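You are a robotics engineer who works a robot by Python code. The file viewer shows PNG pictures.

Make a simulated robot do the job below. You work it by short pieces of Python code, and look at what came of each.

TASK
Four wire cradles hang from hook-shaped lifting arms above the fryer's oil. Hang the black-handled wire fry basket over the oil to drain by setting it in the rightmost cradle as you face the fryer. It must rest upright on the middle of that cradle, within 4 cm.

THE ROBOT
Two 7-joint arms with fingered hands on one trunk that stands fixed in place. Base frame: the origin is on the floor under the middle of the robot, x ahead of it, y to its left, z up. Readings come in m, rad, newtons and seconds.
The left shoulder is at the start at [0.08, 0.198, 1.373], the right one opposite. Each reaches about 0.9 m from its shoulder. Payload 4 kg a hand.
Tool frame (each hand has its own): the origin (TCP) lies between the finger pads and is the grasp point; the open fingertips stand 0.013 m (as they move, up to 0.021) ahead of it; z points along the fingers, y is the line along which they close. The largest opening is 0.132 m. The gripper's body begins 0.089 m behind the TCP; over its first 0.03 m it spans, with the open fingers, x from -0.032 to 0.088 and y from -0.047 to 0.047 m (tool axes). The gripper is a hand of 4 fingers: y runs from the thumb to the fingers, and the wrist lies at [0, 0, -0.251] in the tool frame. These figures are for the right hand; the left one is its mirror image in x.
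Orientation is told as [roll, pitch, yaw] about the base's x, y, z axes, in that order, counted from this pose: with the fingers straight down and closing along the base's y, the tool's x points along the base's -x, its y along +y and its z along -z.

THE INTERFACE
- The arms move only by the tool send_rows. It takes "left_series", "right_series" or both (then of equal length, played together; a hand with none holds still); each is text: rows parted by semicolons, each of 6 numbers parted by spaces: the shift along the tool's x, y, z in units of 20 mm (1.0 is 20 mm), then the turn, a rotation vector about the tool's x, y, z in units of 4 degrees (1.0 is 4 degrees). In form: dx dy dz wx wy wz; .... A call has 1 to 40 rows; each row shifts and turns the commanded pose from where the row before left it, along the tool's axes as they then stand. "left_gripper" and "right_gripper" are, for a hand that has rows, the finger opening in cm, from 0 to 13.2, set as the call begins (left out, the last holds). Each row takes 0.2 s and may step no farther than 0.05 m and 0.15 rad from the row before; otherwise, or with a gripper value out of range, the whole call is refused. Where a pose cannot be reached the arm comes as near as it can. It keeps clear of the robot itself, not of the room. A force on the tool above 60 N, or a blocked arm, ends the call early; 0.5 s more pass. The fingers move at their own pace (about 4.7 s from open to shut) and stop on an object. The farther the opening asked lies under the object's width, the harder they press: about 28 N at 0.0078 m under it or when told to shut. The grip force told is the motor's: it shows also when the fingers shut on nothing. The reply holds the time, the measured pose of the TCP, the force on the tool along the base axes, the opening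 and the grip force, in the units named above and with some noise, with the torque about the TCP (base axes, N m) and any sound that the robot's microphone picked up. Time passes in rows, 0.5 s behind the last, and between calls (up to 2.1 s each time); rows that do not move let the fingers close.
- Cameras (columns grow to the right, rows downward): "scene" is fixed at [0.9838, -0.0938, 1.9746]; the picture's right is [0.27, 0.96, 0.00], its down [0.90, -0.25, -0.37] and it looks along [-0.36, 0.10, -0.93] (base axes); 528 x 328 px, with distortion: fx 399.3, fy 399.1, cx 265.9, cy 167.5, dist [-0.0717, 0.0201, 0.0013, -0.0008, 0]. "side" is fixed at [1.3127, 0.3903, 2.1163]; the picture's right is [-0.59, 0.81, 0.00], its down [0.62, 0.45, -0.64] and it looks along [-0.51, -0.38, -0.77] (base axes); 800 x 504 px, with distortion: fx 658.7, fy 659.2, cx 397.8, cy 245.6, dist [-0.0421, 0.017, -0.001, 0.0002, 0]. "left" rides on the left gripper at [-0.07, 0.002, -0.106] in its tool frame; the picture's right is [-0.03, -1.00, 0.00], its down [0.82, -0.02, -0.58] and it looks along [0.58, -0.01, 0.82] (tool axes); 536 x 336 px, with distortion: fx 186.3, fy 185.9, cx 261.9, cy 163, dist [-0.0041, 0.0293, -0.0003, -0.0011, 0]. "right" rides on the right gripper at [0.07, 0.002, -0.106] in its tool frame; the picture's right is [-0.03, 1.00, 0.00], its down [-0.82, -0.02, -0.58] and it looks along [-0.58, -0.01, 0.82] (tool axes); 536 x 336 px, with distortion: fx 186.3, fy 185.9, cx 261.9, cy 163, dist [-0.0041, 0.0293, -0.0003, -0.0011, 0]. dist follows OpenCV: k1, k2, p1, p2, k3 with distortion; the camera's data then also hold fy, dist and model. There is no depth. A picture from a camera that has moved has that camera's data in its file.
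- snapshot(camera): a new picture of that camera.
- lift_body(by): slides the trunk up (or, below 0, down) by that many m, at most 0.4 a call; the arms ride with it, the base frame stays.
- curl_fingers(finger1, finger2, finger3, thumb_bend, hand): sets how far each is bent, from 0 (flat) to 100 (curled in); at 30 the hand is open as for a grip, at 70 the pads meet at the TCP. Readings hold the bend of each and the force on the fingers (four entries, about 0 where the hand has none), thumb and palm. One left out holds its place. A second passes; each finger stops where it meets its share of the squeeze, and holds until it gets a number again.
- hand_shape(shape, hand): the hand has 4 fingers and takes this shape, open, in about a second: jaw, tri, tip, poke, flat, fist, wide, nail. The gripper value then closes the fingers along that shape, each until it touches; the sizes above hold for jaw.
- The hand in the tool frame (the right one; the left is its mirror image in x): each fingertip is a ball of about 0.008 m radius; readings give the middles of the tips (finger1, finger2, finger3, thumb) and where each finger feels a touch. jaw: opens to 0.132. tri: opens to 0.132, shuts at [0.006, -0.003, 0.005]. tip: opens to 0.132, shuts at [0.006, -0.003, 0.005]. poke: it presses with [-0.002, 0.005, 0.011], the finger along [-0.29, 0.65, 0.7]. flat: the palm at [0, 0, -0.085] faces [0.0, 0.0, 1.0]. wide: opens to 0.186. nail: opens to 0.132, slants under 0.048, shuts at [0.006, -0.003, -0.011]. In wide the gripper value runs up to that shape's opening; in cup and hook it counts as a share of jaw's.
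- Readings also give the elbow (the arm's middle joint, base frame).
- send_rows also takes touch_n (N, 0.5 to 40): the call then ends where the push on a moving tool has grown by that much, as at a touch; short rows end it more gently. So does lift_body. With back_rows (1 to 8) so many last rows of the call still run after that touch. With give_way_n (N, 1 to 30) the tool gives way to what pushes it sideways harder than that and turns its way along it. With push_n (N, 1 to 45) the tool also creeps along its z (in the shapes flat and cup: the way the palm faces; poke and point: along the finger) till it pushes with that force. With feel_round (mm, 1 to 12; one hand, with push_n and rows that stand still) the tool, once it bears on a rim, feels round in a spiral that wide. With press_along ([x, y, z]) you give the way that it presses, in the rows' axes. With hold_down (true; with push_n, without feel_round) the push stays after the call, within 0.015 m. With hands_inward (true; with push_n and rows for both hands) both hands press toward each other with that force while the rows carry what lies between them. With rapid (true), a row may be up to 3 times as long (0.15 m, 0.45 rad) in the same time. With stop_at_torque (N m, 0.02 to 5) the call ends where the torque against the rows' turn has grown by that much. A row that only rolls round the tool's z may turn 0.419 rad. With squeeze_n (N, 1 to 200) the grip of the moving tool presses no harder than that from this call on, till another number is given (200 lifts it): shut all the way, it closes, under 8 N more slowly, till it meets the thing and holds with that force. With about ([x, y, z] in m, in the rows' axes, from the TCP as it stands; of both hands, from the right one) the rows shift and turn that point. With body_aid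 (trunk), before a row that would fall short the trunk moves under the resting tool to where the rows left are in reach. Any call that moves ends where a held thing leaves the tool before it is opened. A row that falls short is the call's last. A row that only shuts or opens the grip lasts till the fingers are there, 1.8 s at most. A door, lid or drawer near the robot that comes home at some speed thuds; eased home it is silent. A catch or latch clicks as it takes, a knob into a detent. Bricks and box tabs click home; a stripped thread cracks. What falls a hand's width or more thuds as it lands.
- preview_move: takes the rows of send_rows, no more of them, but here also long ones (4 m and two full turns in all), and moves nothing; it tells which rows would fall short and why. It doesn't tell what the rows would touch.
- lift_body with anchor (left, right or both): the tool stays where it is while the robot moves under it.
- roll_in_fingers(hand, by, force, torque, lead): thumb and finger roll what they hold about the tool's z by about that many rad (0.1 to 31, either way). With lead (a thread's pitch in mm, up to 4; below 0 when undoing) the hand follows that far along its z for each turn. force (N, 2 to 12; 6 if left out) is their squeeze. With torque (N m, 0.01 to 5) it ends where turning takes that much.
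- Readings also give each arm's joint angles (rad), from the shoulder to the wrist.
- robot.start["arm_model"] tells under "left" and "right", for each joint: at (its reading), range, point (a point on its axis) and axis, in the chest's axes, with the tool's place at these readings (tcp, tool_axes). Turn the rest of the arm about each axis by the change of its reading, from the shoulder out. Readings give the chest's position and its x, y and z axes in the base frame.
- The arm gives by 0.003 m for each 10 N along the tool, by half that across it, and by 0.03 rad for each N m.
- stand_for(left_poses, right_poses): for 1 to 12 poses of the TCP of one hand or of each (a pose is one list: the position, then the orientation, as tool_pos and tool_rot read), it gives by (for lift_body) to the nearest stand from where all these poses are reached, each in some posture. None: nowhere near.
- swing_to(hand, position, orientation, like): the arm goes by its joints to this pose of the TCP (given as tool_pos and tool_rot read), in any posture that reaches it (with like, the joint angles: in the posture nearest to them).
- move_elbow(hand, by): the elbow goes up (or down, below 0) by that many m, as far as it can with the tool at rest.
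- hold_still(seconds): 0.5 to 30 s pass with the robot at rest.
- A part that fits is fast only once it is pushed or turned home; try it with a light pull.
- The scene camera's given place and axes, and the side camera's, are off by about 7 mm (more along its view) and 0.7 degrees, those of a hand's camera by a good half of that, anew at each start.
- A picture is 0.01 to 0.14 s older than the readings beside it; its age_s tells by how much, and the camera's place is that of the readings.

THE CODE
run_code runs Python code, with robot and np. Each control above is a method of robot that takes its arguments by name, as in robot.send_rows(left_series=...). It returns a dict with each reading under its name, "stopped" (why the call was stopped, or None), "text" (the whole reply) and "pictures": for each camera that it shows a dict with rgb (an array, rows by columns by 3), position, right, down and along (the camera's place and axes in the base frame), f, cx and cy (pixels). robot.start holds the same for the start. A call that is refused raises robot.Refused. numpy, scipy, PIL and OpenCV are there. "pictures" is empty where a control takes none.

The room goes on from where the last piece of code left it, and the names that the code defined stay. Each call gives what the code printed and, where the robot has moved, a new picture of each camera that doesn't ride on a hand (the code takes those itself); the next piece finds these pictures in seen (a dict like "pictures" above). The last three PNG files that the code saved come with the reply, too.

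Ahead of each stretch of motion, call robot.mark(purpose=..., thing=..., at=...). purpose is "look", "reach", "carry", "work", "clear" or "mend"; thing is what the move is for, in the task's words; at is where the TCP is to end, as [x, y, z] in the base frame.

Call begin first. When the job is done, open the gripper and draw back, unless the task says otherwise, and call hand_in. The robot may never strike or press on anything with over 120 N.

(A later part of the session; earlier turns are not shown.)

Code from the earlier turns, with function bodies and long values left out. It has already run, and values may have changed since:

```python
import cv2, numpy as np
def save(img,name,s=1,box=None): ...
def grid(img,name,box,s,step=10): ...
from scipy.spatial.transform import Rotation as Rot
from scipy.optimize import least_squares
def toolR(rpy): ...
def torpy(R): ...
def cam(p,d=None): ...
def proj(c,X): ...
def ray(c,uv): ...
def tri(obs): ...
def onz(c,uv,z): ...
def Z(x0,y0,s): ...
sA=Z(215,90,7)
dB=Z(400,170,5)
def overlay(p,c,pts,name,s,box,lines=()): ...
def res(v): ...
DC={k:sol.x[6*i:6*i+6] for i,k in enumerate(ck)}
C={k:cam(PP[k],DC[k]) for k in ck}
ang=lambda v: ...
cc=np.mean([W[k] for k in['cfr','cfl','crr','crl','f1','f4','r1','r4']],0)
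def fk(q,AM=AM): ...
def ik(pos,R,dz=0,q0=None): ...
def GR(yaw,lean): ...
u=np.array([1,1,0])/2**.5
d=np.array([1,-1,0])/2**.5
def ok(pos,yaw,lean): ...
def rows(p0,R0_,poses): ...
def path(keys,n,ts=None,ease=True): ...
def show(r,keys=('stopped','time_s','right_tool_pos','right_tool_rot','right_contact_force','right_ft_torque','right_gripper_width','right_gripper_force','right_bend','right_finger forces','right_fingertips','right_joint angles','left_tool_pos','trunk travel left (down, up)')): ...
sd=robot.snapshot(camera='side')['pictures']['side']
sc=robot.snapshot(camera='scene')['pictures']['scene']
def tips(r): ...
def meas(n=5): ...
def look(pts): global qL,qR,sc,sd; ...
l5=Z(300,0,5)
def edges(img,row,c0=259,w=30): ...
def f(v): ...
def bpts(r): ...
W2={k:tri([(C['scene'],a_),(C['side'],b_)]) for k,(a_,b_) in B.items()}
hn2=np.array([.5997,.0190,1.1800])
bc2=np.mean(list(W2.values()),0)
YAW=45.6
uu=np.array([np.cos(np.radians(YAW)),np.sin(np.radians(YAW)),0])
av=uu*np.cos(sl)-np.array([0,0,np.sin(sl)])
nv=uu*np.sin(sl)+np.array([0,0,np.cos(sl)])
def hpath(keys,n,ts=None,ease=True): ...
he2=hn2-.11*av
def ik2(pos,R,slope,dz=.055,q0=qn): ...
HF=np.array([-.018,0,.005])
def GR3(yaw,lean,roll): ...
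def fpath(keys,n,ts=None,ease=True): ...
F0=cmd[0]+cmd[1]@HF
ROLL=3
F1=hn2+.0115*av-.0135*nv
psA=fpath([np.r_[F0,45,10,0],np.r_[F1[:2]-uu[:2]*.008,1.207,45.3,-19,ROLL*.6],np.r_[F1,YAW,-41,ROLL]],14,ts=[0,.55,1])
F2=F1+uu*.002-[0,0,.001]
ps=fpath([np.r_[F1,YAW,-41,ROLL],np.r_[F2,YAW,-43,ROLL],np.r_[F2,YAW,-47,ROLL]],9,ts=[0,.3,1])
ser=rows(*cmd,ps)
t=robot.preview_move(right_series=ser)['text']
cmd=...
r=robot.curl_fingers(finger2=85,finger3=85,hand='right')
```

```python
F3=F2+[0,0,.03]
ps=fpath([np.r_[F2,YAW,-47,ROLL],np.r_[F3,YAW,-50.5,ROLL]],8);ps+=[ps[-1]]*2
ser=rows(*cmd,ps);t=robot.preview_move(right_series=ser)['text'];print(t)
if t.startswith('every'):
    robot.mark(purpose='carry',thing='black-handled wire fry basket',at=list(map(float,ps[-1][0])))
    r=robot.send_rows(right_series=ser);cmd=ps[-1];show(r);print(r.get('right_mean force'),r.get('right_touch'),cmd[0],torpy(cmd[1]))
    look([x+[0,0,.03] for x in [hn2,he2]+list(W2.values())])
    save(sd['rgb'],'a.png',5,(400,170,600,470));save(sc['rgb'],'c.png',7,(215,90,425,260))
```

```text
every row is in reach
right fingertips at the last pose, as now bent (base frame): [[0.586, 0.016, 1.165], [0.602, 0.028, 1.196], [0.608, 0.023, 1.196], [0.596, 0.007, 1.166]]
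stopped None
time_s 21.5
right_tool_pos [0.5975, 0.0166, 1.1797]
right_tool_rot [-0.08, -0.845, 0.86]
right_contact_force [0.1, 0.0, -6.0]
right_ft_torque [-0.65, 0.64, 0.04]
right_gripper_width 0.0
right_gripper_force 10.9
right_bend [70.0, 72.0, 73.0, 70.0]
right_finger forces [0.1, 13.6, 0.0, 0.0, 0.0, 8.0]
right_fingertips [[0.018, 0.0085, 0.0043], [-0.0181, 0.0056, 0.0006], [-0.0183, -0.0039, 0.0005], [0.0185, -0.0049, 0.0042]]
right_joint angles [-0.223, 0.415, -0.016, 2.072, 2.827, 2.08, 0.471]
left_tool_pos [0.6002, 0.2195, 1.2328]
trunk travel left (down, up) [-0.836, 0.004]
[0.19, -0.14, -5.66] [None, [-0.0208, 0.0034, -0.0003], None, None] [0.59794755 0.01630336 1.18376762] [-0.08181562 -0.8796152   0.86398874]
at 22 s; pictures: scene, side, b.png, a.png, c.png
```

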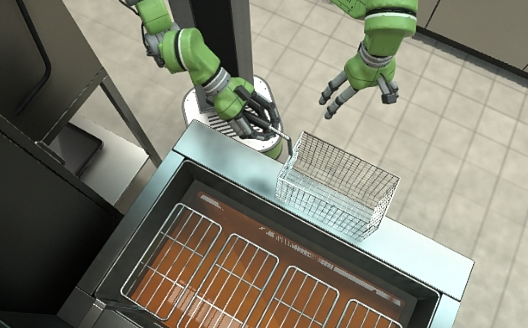

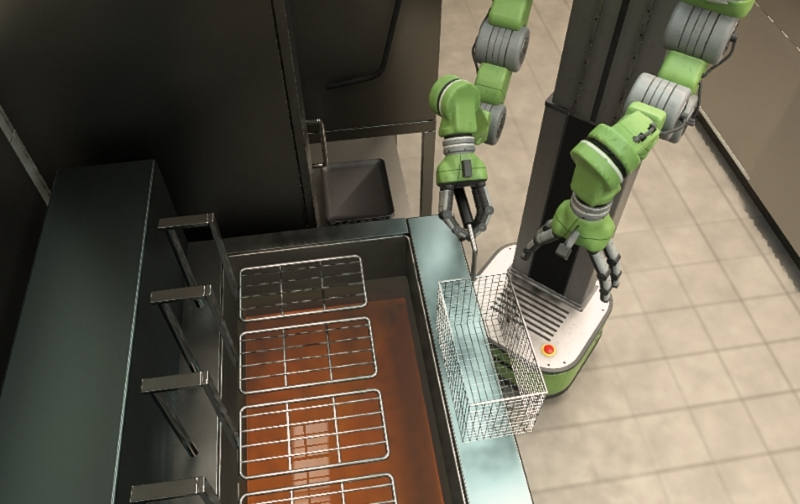

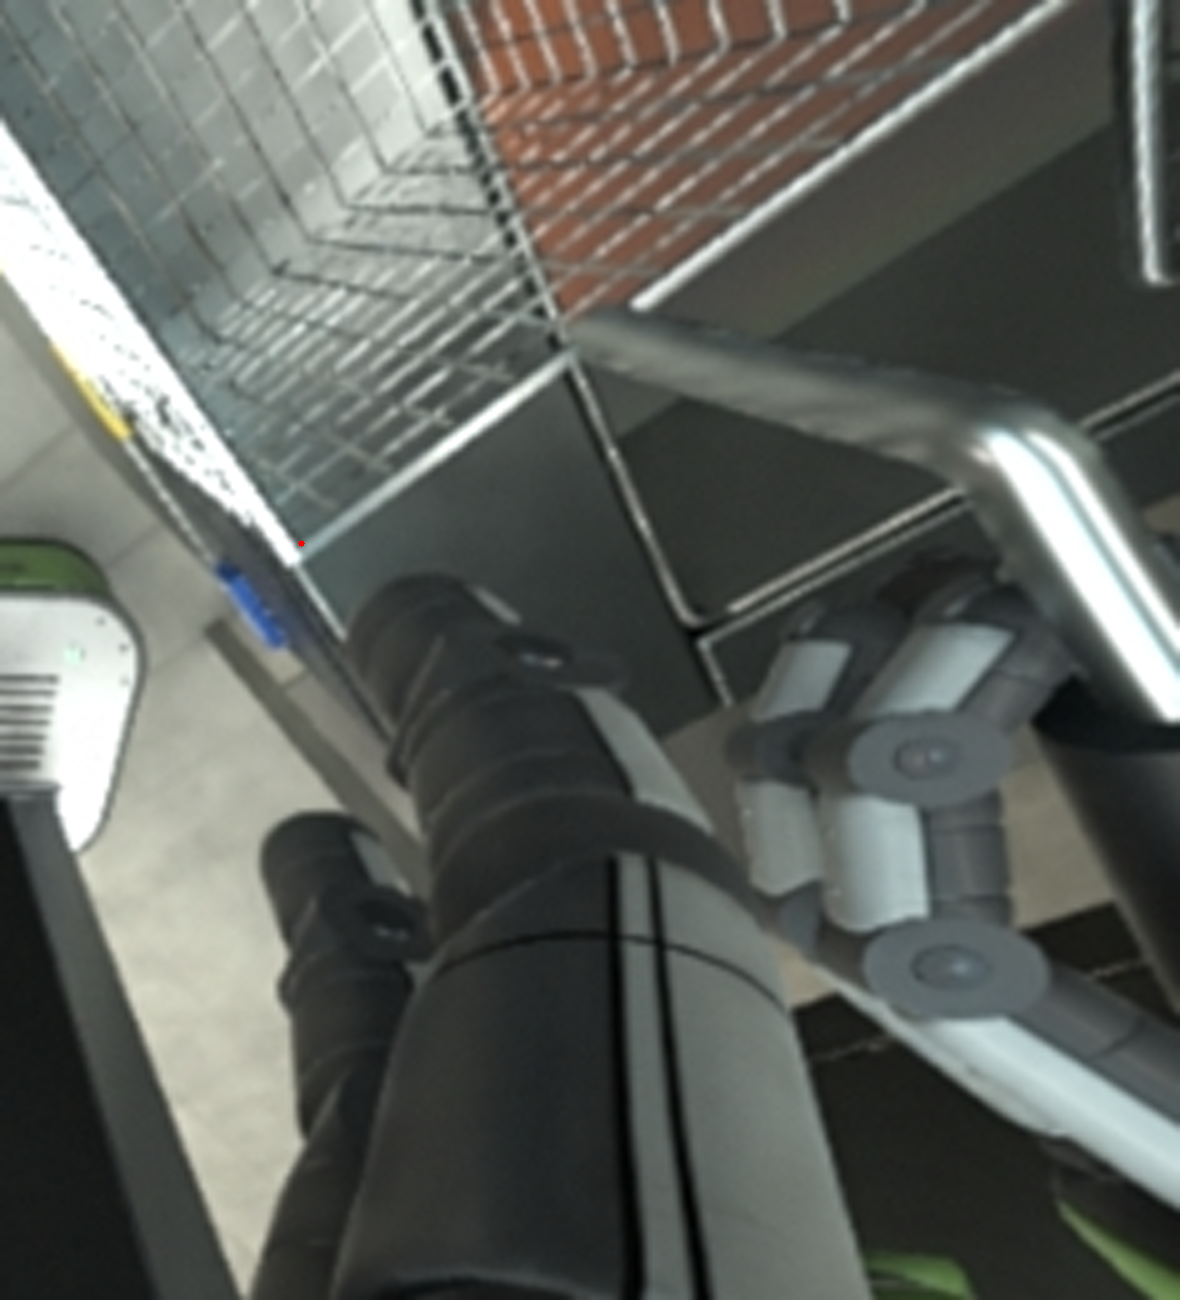

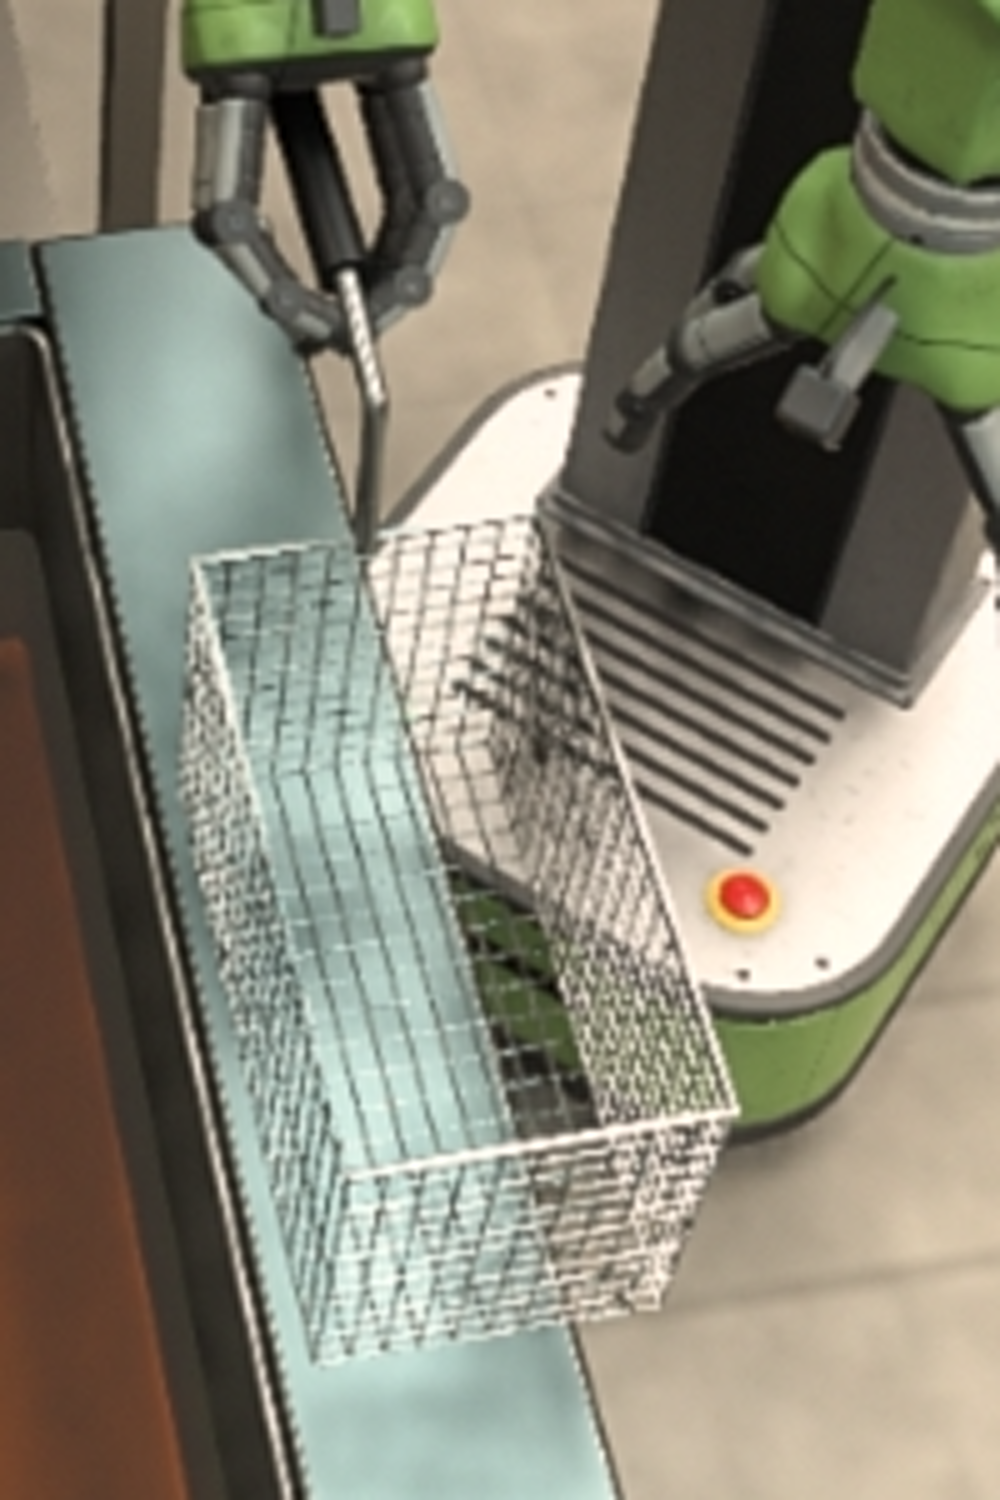

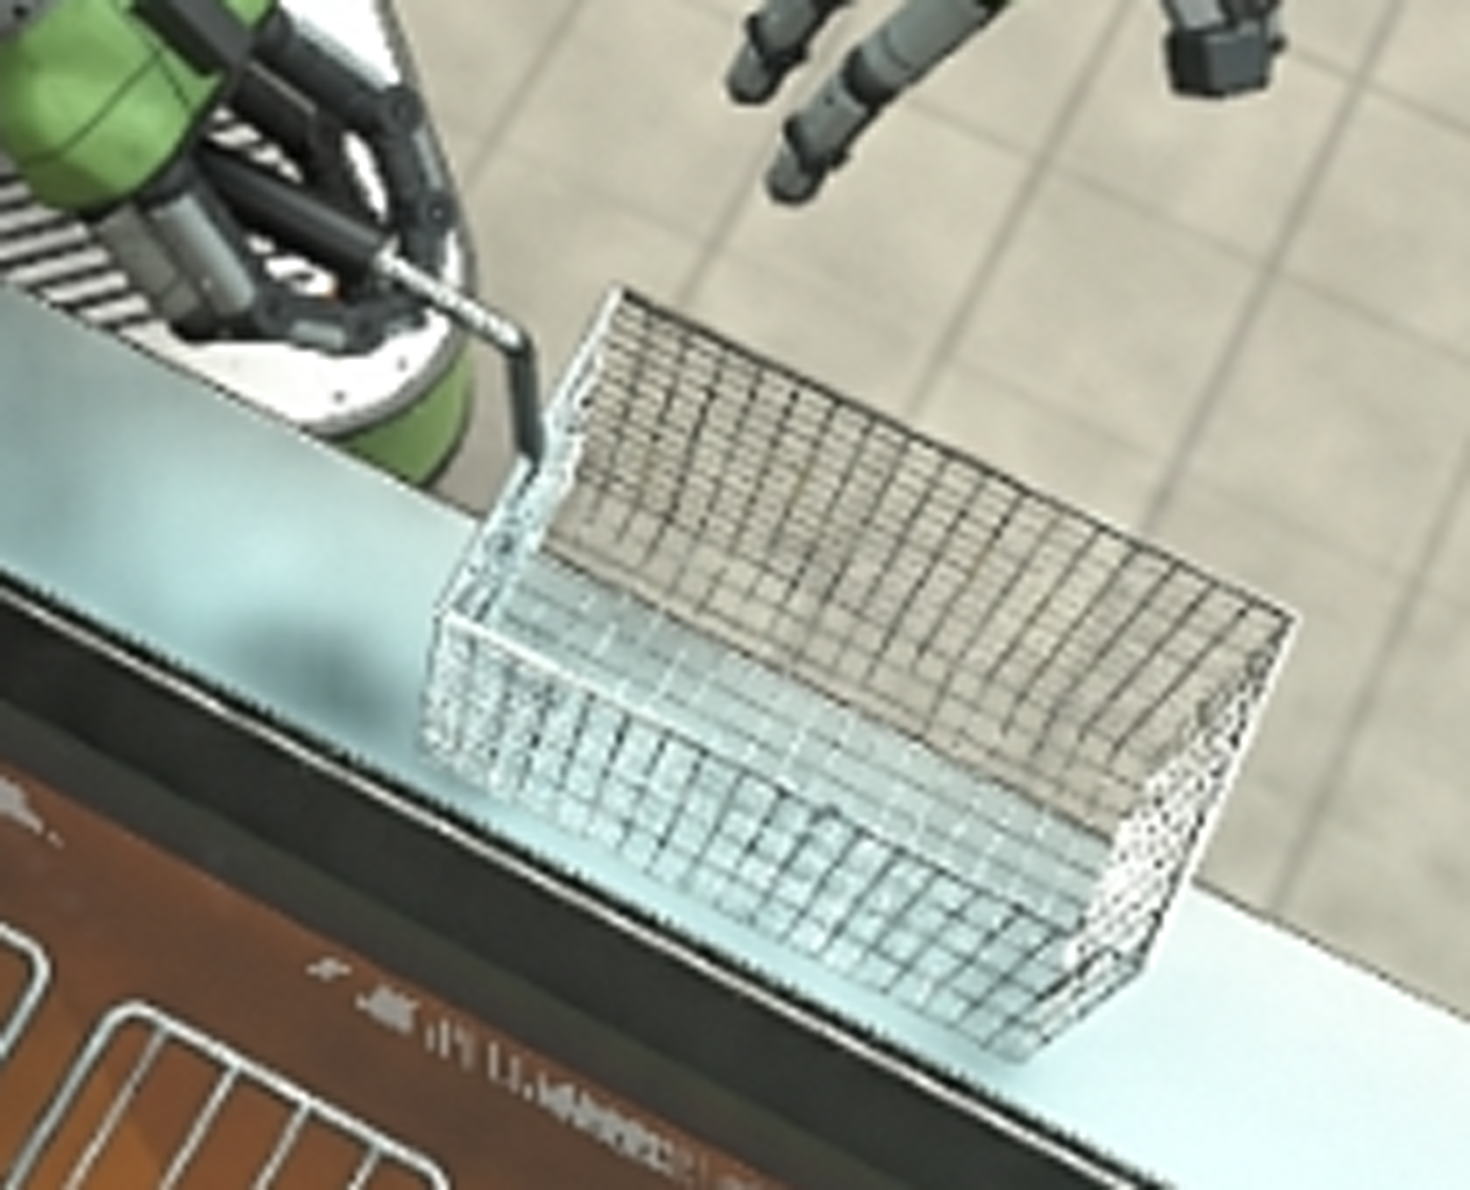

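```python
# basket frame: origin middle of bottom, x away from handle
Hh=.163
BM=dict(B1=[-.1245,.0663,Hh],B2=[-.1245,-.0663,Hh],B3=[.1245,.0663,Hh],B4=[.1245,-.0663,Hh],b1=[-.1245,.0663,0],b2=[-.1245,-.0663,0],b3=[.1245,.0663,0],b4=[.1245,-.0663,0],bend=[-.135,0,.2335],hn=[-.186,0,.2425])
BM={k:np.array(v) for k,v in BM.items()}
def fitb(obs,x0):
    def f(v):
        R=Rot.from_euler('xyz',v[3:]).as_matrix()
        return np.concatenate([proj(c,v[:3]+R@BM[k])[0]-uv for c,k,uv in obs])
    s=least_squares(f,x0,loss='soft_l1');print('fit',s.x[:3].round(4),np.degrees(s.x[3:]).round(1),'rms',s.fun.std().round(2));return s.x
obs=[(C['side'],k,dB(*v)) for k,v in dict(B1=(536,516),B2=(193,561),B3=(737,1110),B4=(347,1177),b4=(312,1368),b3=(657,1308),bend=(376,400),hn=(344,268)).items()]
obs+=[(C['scene'],k,sA(*v)) for k,v in dict(B1=(618,288),B2=(440,612),B3=(1298,620),B4=(1143,968),b4=(1020,1065),b2=(420,745),bend=(521,343)).items()]
obs+=[(cam(qL,DC['left']),'B1',l5(293,562)),(cam(qL,DC['left']),'bend',l5(1025,440))]
bx=fitb(obs,np.r_[bc2[:2],.96,0,0,.8])
Rb=Rot.from_euler('xyz',bx[3:]).as_matrix()
# relative to commanded tool pose
rel_p=cmd[1].T@(bx[:3]-cmd[0]);rel_R=cmd[1].T@Rb
def bpose(pose): return pose[0]+pose[1]@rel_p,pose[1]@rel_R
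def corners(pose):
    p_,R_=bpose(pose);return np.array([p_+R_@v for v in BM.values()])
print(corners(cmd).round(3))
```

```text
fit [0.7188 0.1475 0.9587] [ 0.5  1.6 45.8] rms 0.75
[[0.589 0.107 1.126]
 [0.684 0.014 1.125]
 [0.762 0.285 1.119]
 [0.857 0.193 1.117]
 [0.585 0.104 0.963]
 [0.68  0.012 0.962]
 [0.758 0.283 0.956]
 [0.853 0.191 0.955]
 [0.631 0.054 1.196]
 [0.596 0.018 1.206]]
at 22 s; pictures: none, as the robot has not moved
```

```python
def key_for(bpos,yaw,lean,roll):
    R_=GR3(yaw,lean,roll);return np.r_[bpos-R_@rel_p+R_@HF,yaw,lean,roll]
K3=np.r_[F3,YAW,-50.5,ROLL]
K4=key_for(np.r_[cc[:2]-d[:2]*.012,.982],-45.2,-52,ROLL);print(K4)
sm=lambda s:(lambda x:3*x**2-2*x**3)(np.clip(s,0,1))
N=30;ps=[]
for i in range(1,N+1):
    s=sm((i-2)/(N-2));k=K3+(K4-K3)*s
    k[2]=K3[2]+.033*sm(i/8)+(K4[2]-K3[2]-.033)*sm((i-22)/8)
    k[4]=K3[4]+(K4[4]-K3[4])*sm((i-4)/6)
    ps.append((k[:3]-GR3(*k[3:])@HF,GR3(*k[3:])))
for p_ in ps[1::2]:
    c_=corners(p_);print((c_@d).max().round(3),(c_@u).min().round(3),c_[:,2].min().round(3),end=' | ')
ser=rows(*cmd,ps);t=robot.preview_move(right_series=ser)['text'];print(t)
if t.startswith('every'):
    robot.mark(purpose='carry',thing='black-handled wire fry basket',at=list(map(float,ps[-1][0])))
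    r=robot.send_rows(right_series=ser);cmd=ps[-1];show(r);print(r.get('right_touch'),cmd[0],torpy(cmd[1]))
    qR=robot.snapshot(camera='right')['pictures']['right'];sd=robot.snapshot(camera='side')['pictures']['side'];sc=robot.snapshot(camera='scene')['pictures']['scene']
    overlay(sd,C['side'],corners(cmd),'a.png',5,(180,120,500,350));overlay(sc,C['scene'],corners(cmd),'b.png',6,(50,100,290,328));overlay(qR,cam(qR,DC['right']),corners(cmd),'c.png',2,(0,0,536,336))
```

```text
[  0.62691888  -0.16432942   1.21342157 -45.2        -52.
   3.        ]
0.473 0.434 0.96 | 0.479 0.432 0.971 | 0.503 0.427 0.984 | 0.541 0.42 0.993 | 0.587 0.41 0.995 | 0.638 0.4 0.995 | 0.689 0.389 0.995 | 0.736 0.376 0.995 | 0.776 0.35 0.995 | 0.807 0.326 0.995 | 0.829 0.305 0.995 | 0.843 0.288 0.993 | 0.85 0.275 0.988 | 0.853 0.266 0.983 | 0.854 0.264 0.981 | every row is in reach
right fingertips at the last pose, as now bent (base frame): [[0.613, -0.144, 1.184], [0.627, -0.158, 1.215], [0.62, -0.165, 1.215], [0.604, -0.153, 1.185]]
stopped None
time_s 28.0
right_tool_pos [0.6152, -0.1544, 1.2005]
right_tool_rot [-0.099, -0.903, -0.71]
right_contact_force [-0.9, 0.5, -5.6]
right_ft_torque [0.69, 0.79, 0.0]
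right_gripper_width 0.0
right_gripper_force 17.1
right_bend [70.0, 72.0, 73.0, 70.0]
right_finger forces [0.0, 14.0, 11.9, 0.1, 0.0, 8.7]
right_fingertips [[0.018, 0.0085, 0.0043], [-0.018, 0.0061, 0.002], [-0.0183, -0.0039, 0.0005], [0.0185, -0.0049, 0.0042]]
right_joint angles [-0.445, 0.522, 0.047, 1.822, 1.335, 2.382, 1.351]
left_tool_pos [0.6002, 0.2191, 1.2329]
trunk travel left (down, up) [-0.835, 0.005]
[None, [-0.0208, 0.0031, -0.0021], [-0.0204, -0.0015, -0.0007], None] [ 0.61587105 -0.15413221  1.20233273] [-0.08451538 -0.90570469 -0.71730369]
at 28 s; pictures: scene, side, a.png, b.png, c.png
```

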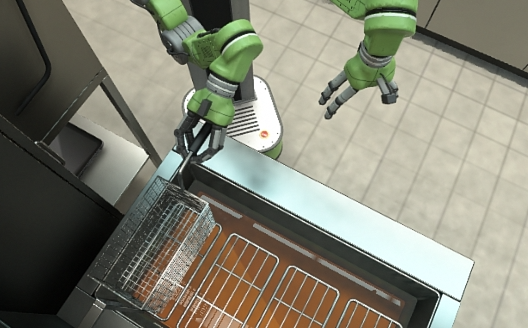

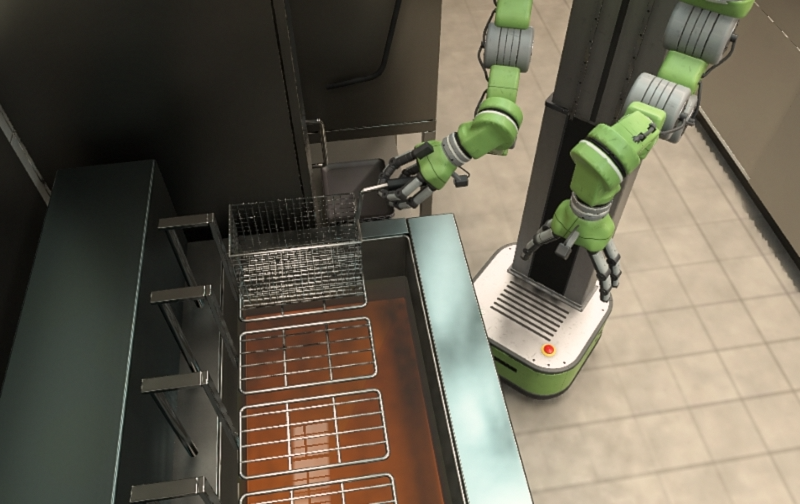

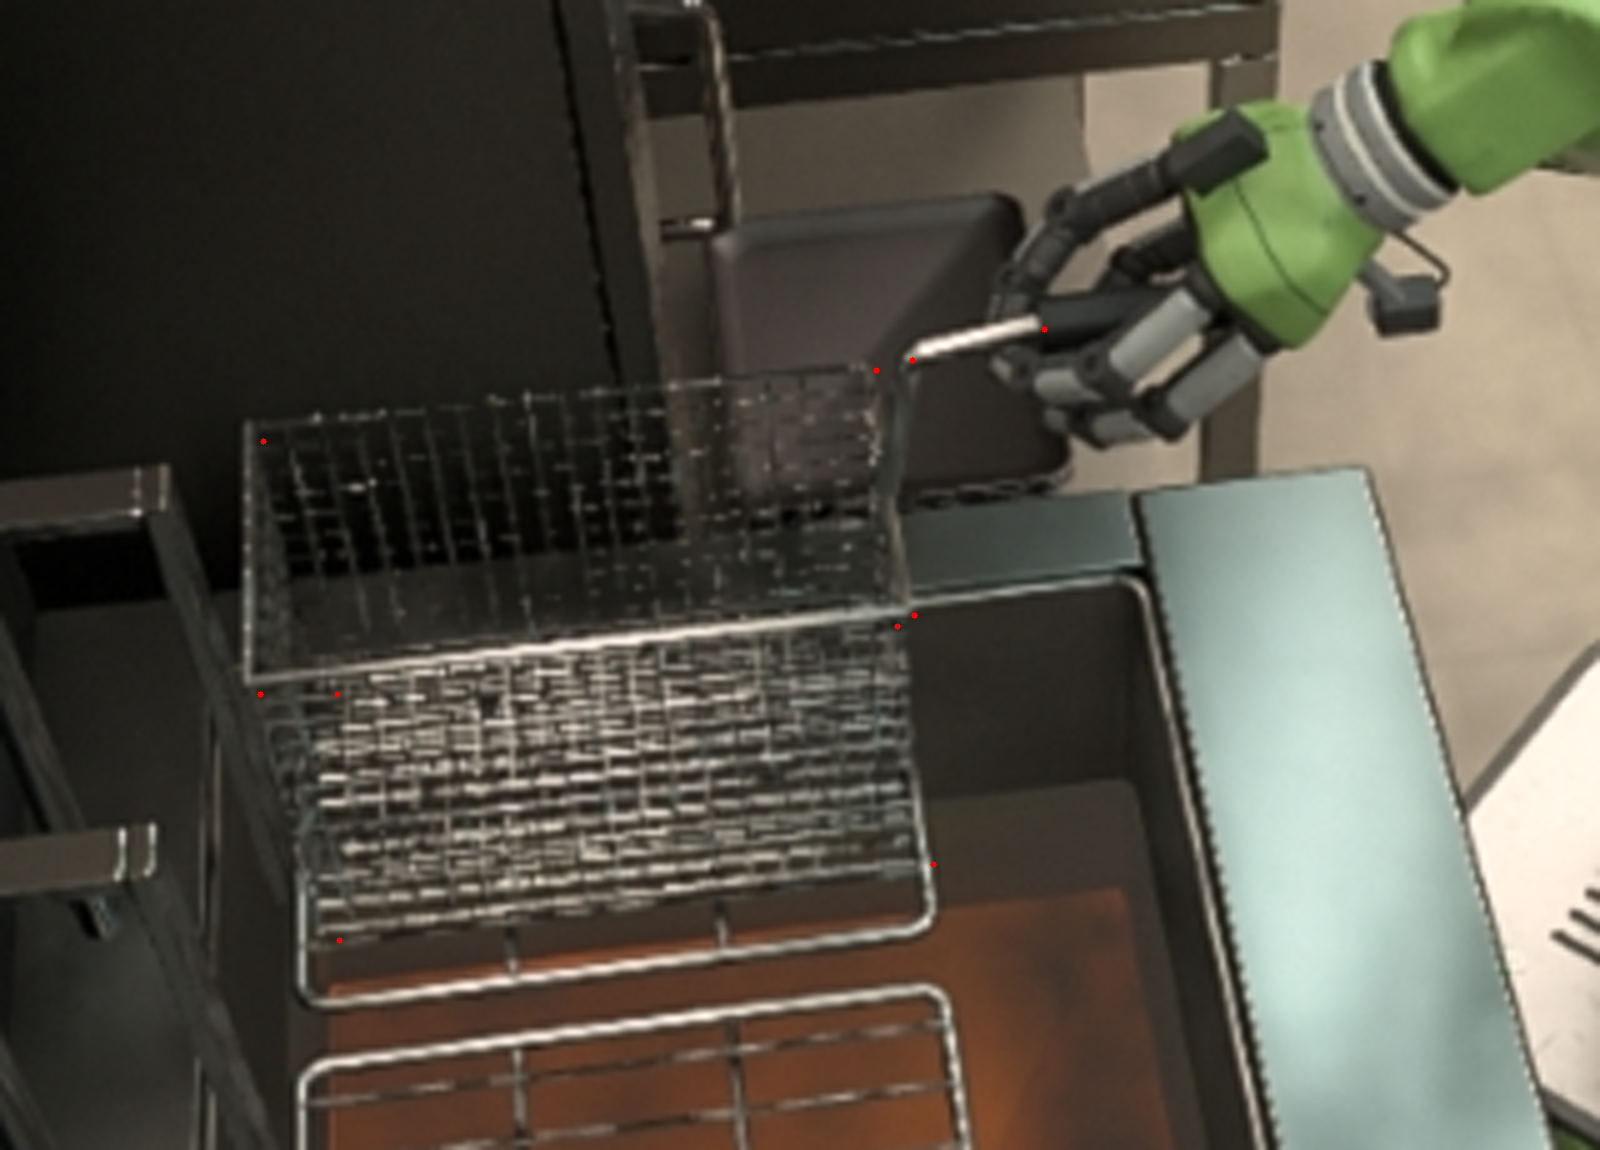

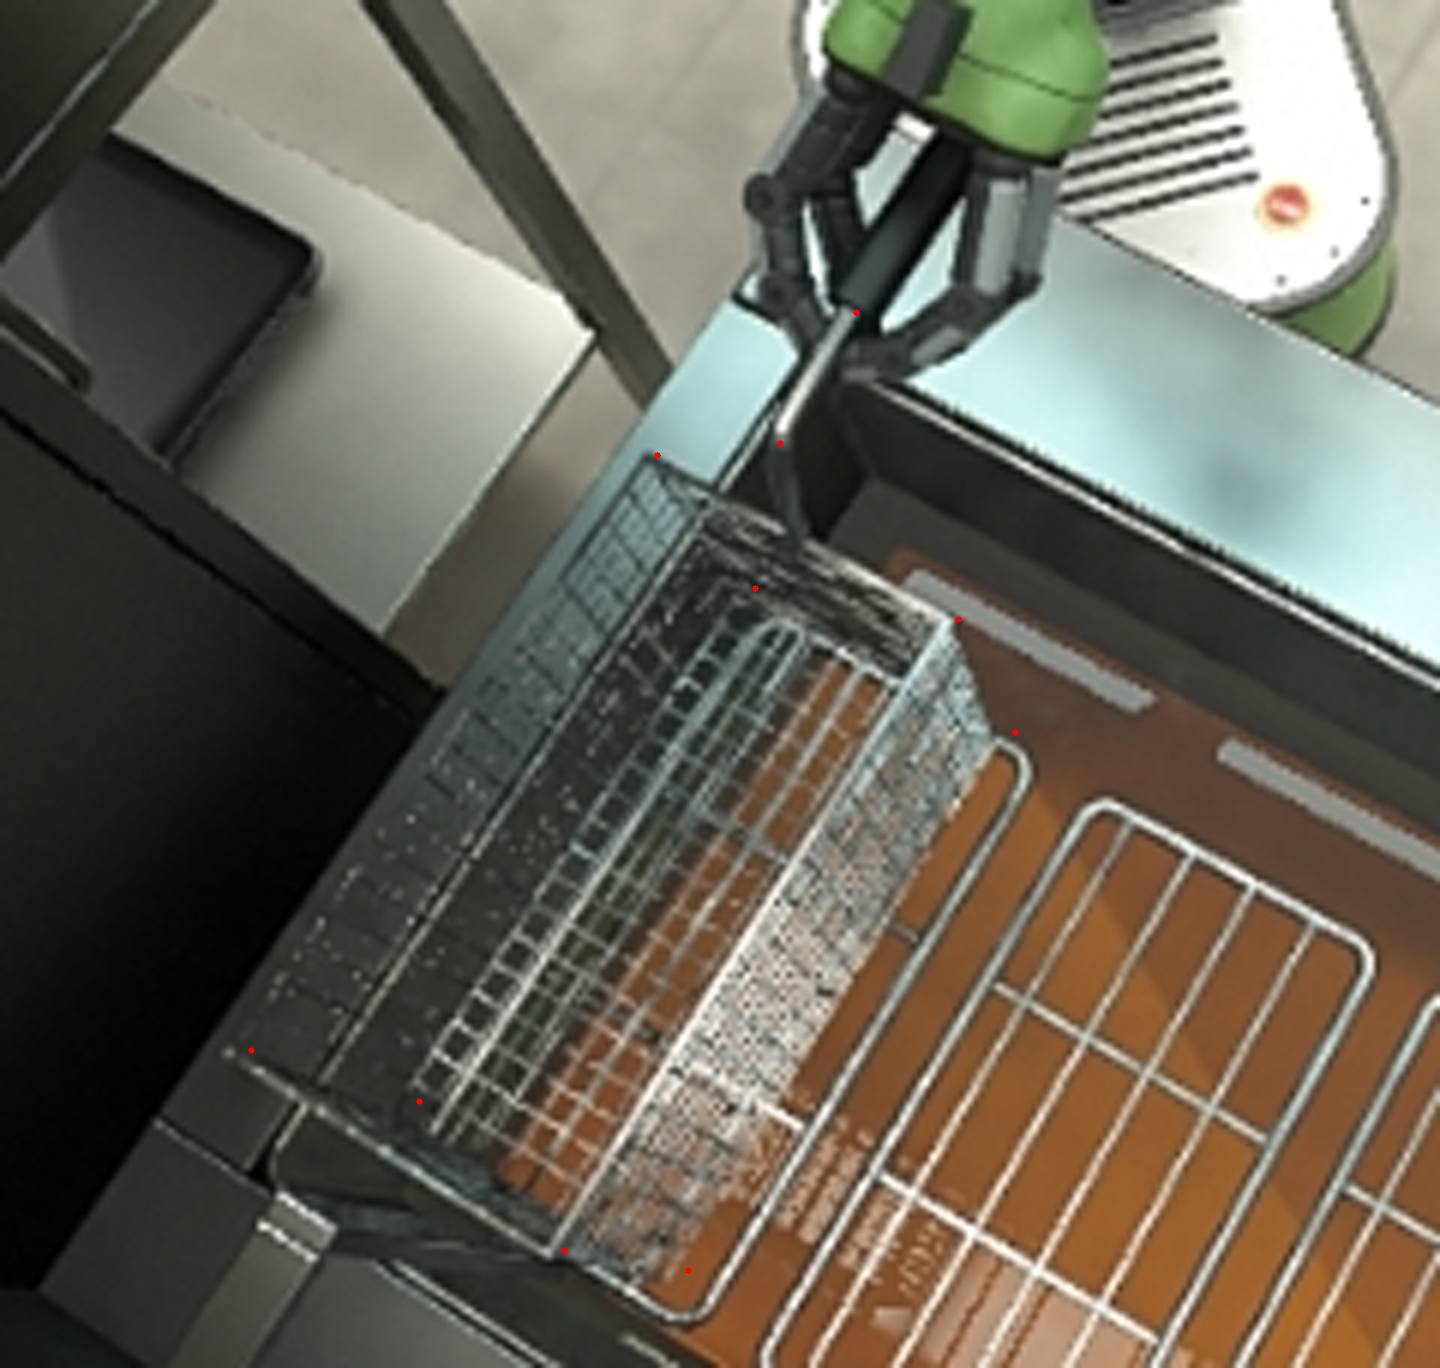

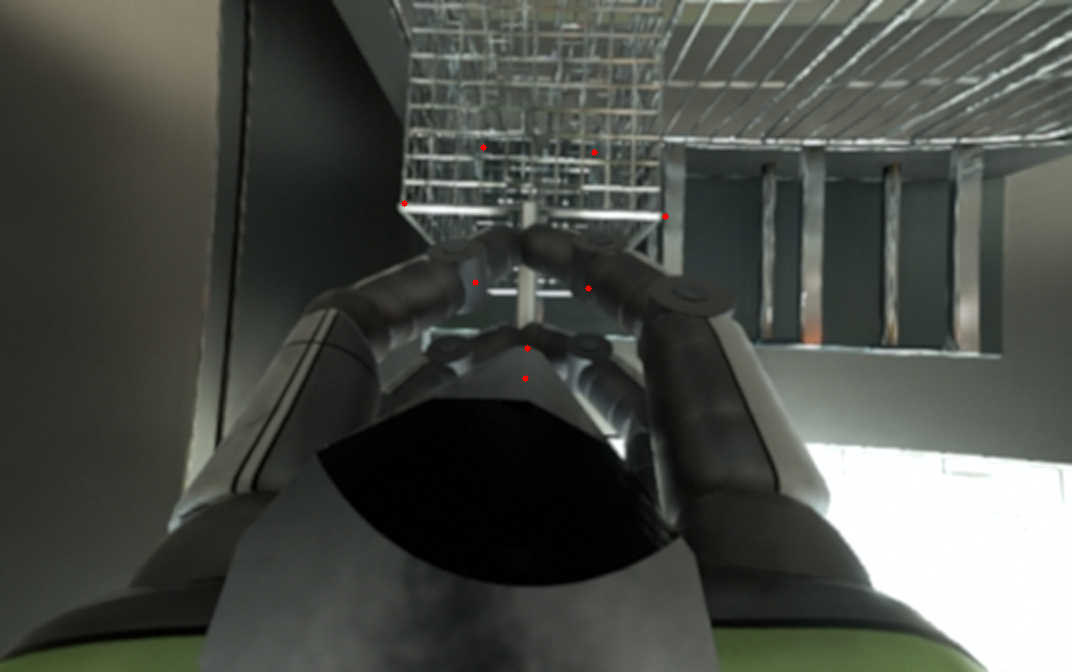

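```python
dD=Z(180,120,5);sD=Z(50,100,6)
obs=[(C['side'],k,dD(*v)) for k,v in dict(B2=(869,363),B1=(909,608),B4=(248,424),B3=(248,683),b3=(315,945),bend=(908,358),hn=(1042,322)).items()]
obs+=[(C['scene'],k,sD(*v)) for k,v in dict(B2=(649,456),B1=(949,620),B4=(229,1052),B3=(551,1256),b3=(668,1282),bend=(777,439),hn=(850,310)).items()]
bx=fitb(obs,np.r_[cc[:2],.98,0,0,-.8]);print((bx[:3]-cc)@d,(bx[:3]-cc)@u)
Rb=Rot.from_euler('xyz',bx[3:]).as_matrix()
rel_p=cmd[1].T@(bx[:3]-cmd[0]);rel_R=cmd[1].T@Rb
c_=corners(cmd);print(np.c_[(c_-cc)@d,(c_-cc)@u,c_[:,2]].round(3))
```

```text
fit [ 0.7537 -0.2874  0.9882] [  0.1  -1.5 -44.5] rms 0.77
-0.0044488826070749055 -0.001808984400749832
[[-0.134  0.063  1.148]
 [-0.133 -0.07   1.148]
 [ 0.115  0.065  1.155]
 [ 0.116 -0.067  1.154]
 [-0.129  0.063  0.985]
 [-0.128 -0.069  0.985]
 [ 0.119  0.066  0.992]
 [ 0.121 -0.067  0.991]
 [-0.146 -0.003  1.218]
 [-0.197 -0.004  1.226]]
at 28 s; pictures: none, as the robot has not moved
```

```python
tg=cc-d*.001
KA=key_for(np.r_[tg[:2],.956],-45.7,-50.5,ROLL);KB=key_for(np.r_[tg[:2],.946],-45.7,-50.5,ROLL)
KC=KB.copy();KC[2]=1.170;KC[4]=-46;print(KA,KB,KC)
ps=fpath([K4,KA,KB,KC],14,ts=[0,.45,.7,1]);ps+=[ps[-1]]*2
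ser=rows(*cmd,ps);t=robot.preview_move(right_series=ser)['text'];print(t)
if t.startswith('every'):
    robot.mark(purpose='carry',thing='black-handled wire fry basket',at=list(map(float,ps[-1][0])))
    r=robot.send_rows(right_series=ser,touch_n=10);cmd=ps[-1];show(r);print(r.get('right_mean force'),r.get('right_touch'),cmd[0],torpy(cmd[1]))
    qR=robot.snapshot(camera='right')['pictures']['right'];sd=robot.snapshot(camera='side')['pictures']['side'];sc=robot.snapshot(camera='scene')['pictures']['scene']
    goal=np.array([cc+[0,0,.002]+Rot.from_euler('z',-np.pi/4).apply(v) for v in BM.values()])
    overlay(sd,C['side'],goal,'a.png',5,(180,120,500,350));overlay(sc,C['scene'],goal,'b.png',6,(50,100,290,328));overlay(qR,cam(qR,DC['right']),goal,'c.png',2,(0,0,536,336))
```

```text
[  0.63605661  -0.16845396   1.18572696 -45.7        -50.5
   3.        ] [  0.63605661  -0.16845396   1.17572696 -45.7        -50.5
   3.        ] [  0.63605661  -0.16845396   1.17       -45.7        -46.
   3.        ]
every row is in reach
right fingertips at the last pose, as now bent (base frame): [[0.621, -0.146, 1.142], [0.636, -0.163, 1.17], [0.629, -0.169, 1.172], [0.611, -0.155, 1.143]]
stopped stopped in row 9 (right hand): the held thing left the tool; the commanded pose is now the measured one
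time_s 30.4
right_tool_pos [0.6239, -0.1588, 1.1728]
right_tool_rot [-0.083, -0.855, -0.727]
right_contact_force [-0.8, 0.8, 3.7]
right_ft_torque [0.32, 0.25, 0.03]
right_gripper_width 0.0
right_gripper_force 2.4
right_bend [70.0, 72.0, 73.0, 70.0]
right_finger forces [0.1, 0.1, 0.1, 0.0, 0.0, 5.0]
right_fingertips [[0.018, 0.0085, 0.0043], [-0.018, 0.0061, 0.002], [-0.0183, -0.0039, 0.0005], [0.0185, -0.0049, 0.0042]]
right_joint angles [-0.412, 0.529, 0.019, 1.775, 1.431, 2.34, 1.435]
left_tool_pos [0.6003, 0.219, 1.2327]
trunk travel left (down, up) [-0.836, 0.004]
None None [ 0.62440169 -0.15733308  1.16054015] [-0.07494487 -0.80131581 -0.73871281]
at 30 s; pictures: scene, side, a.png, b.png, c.png
```

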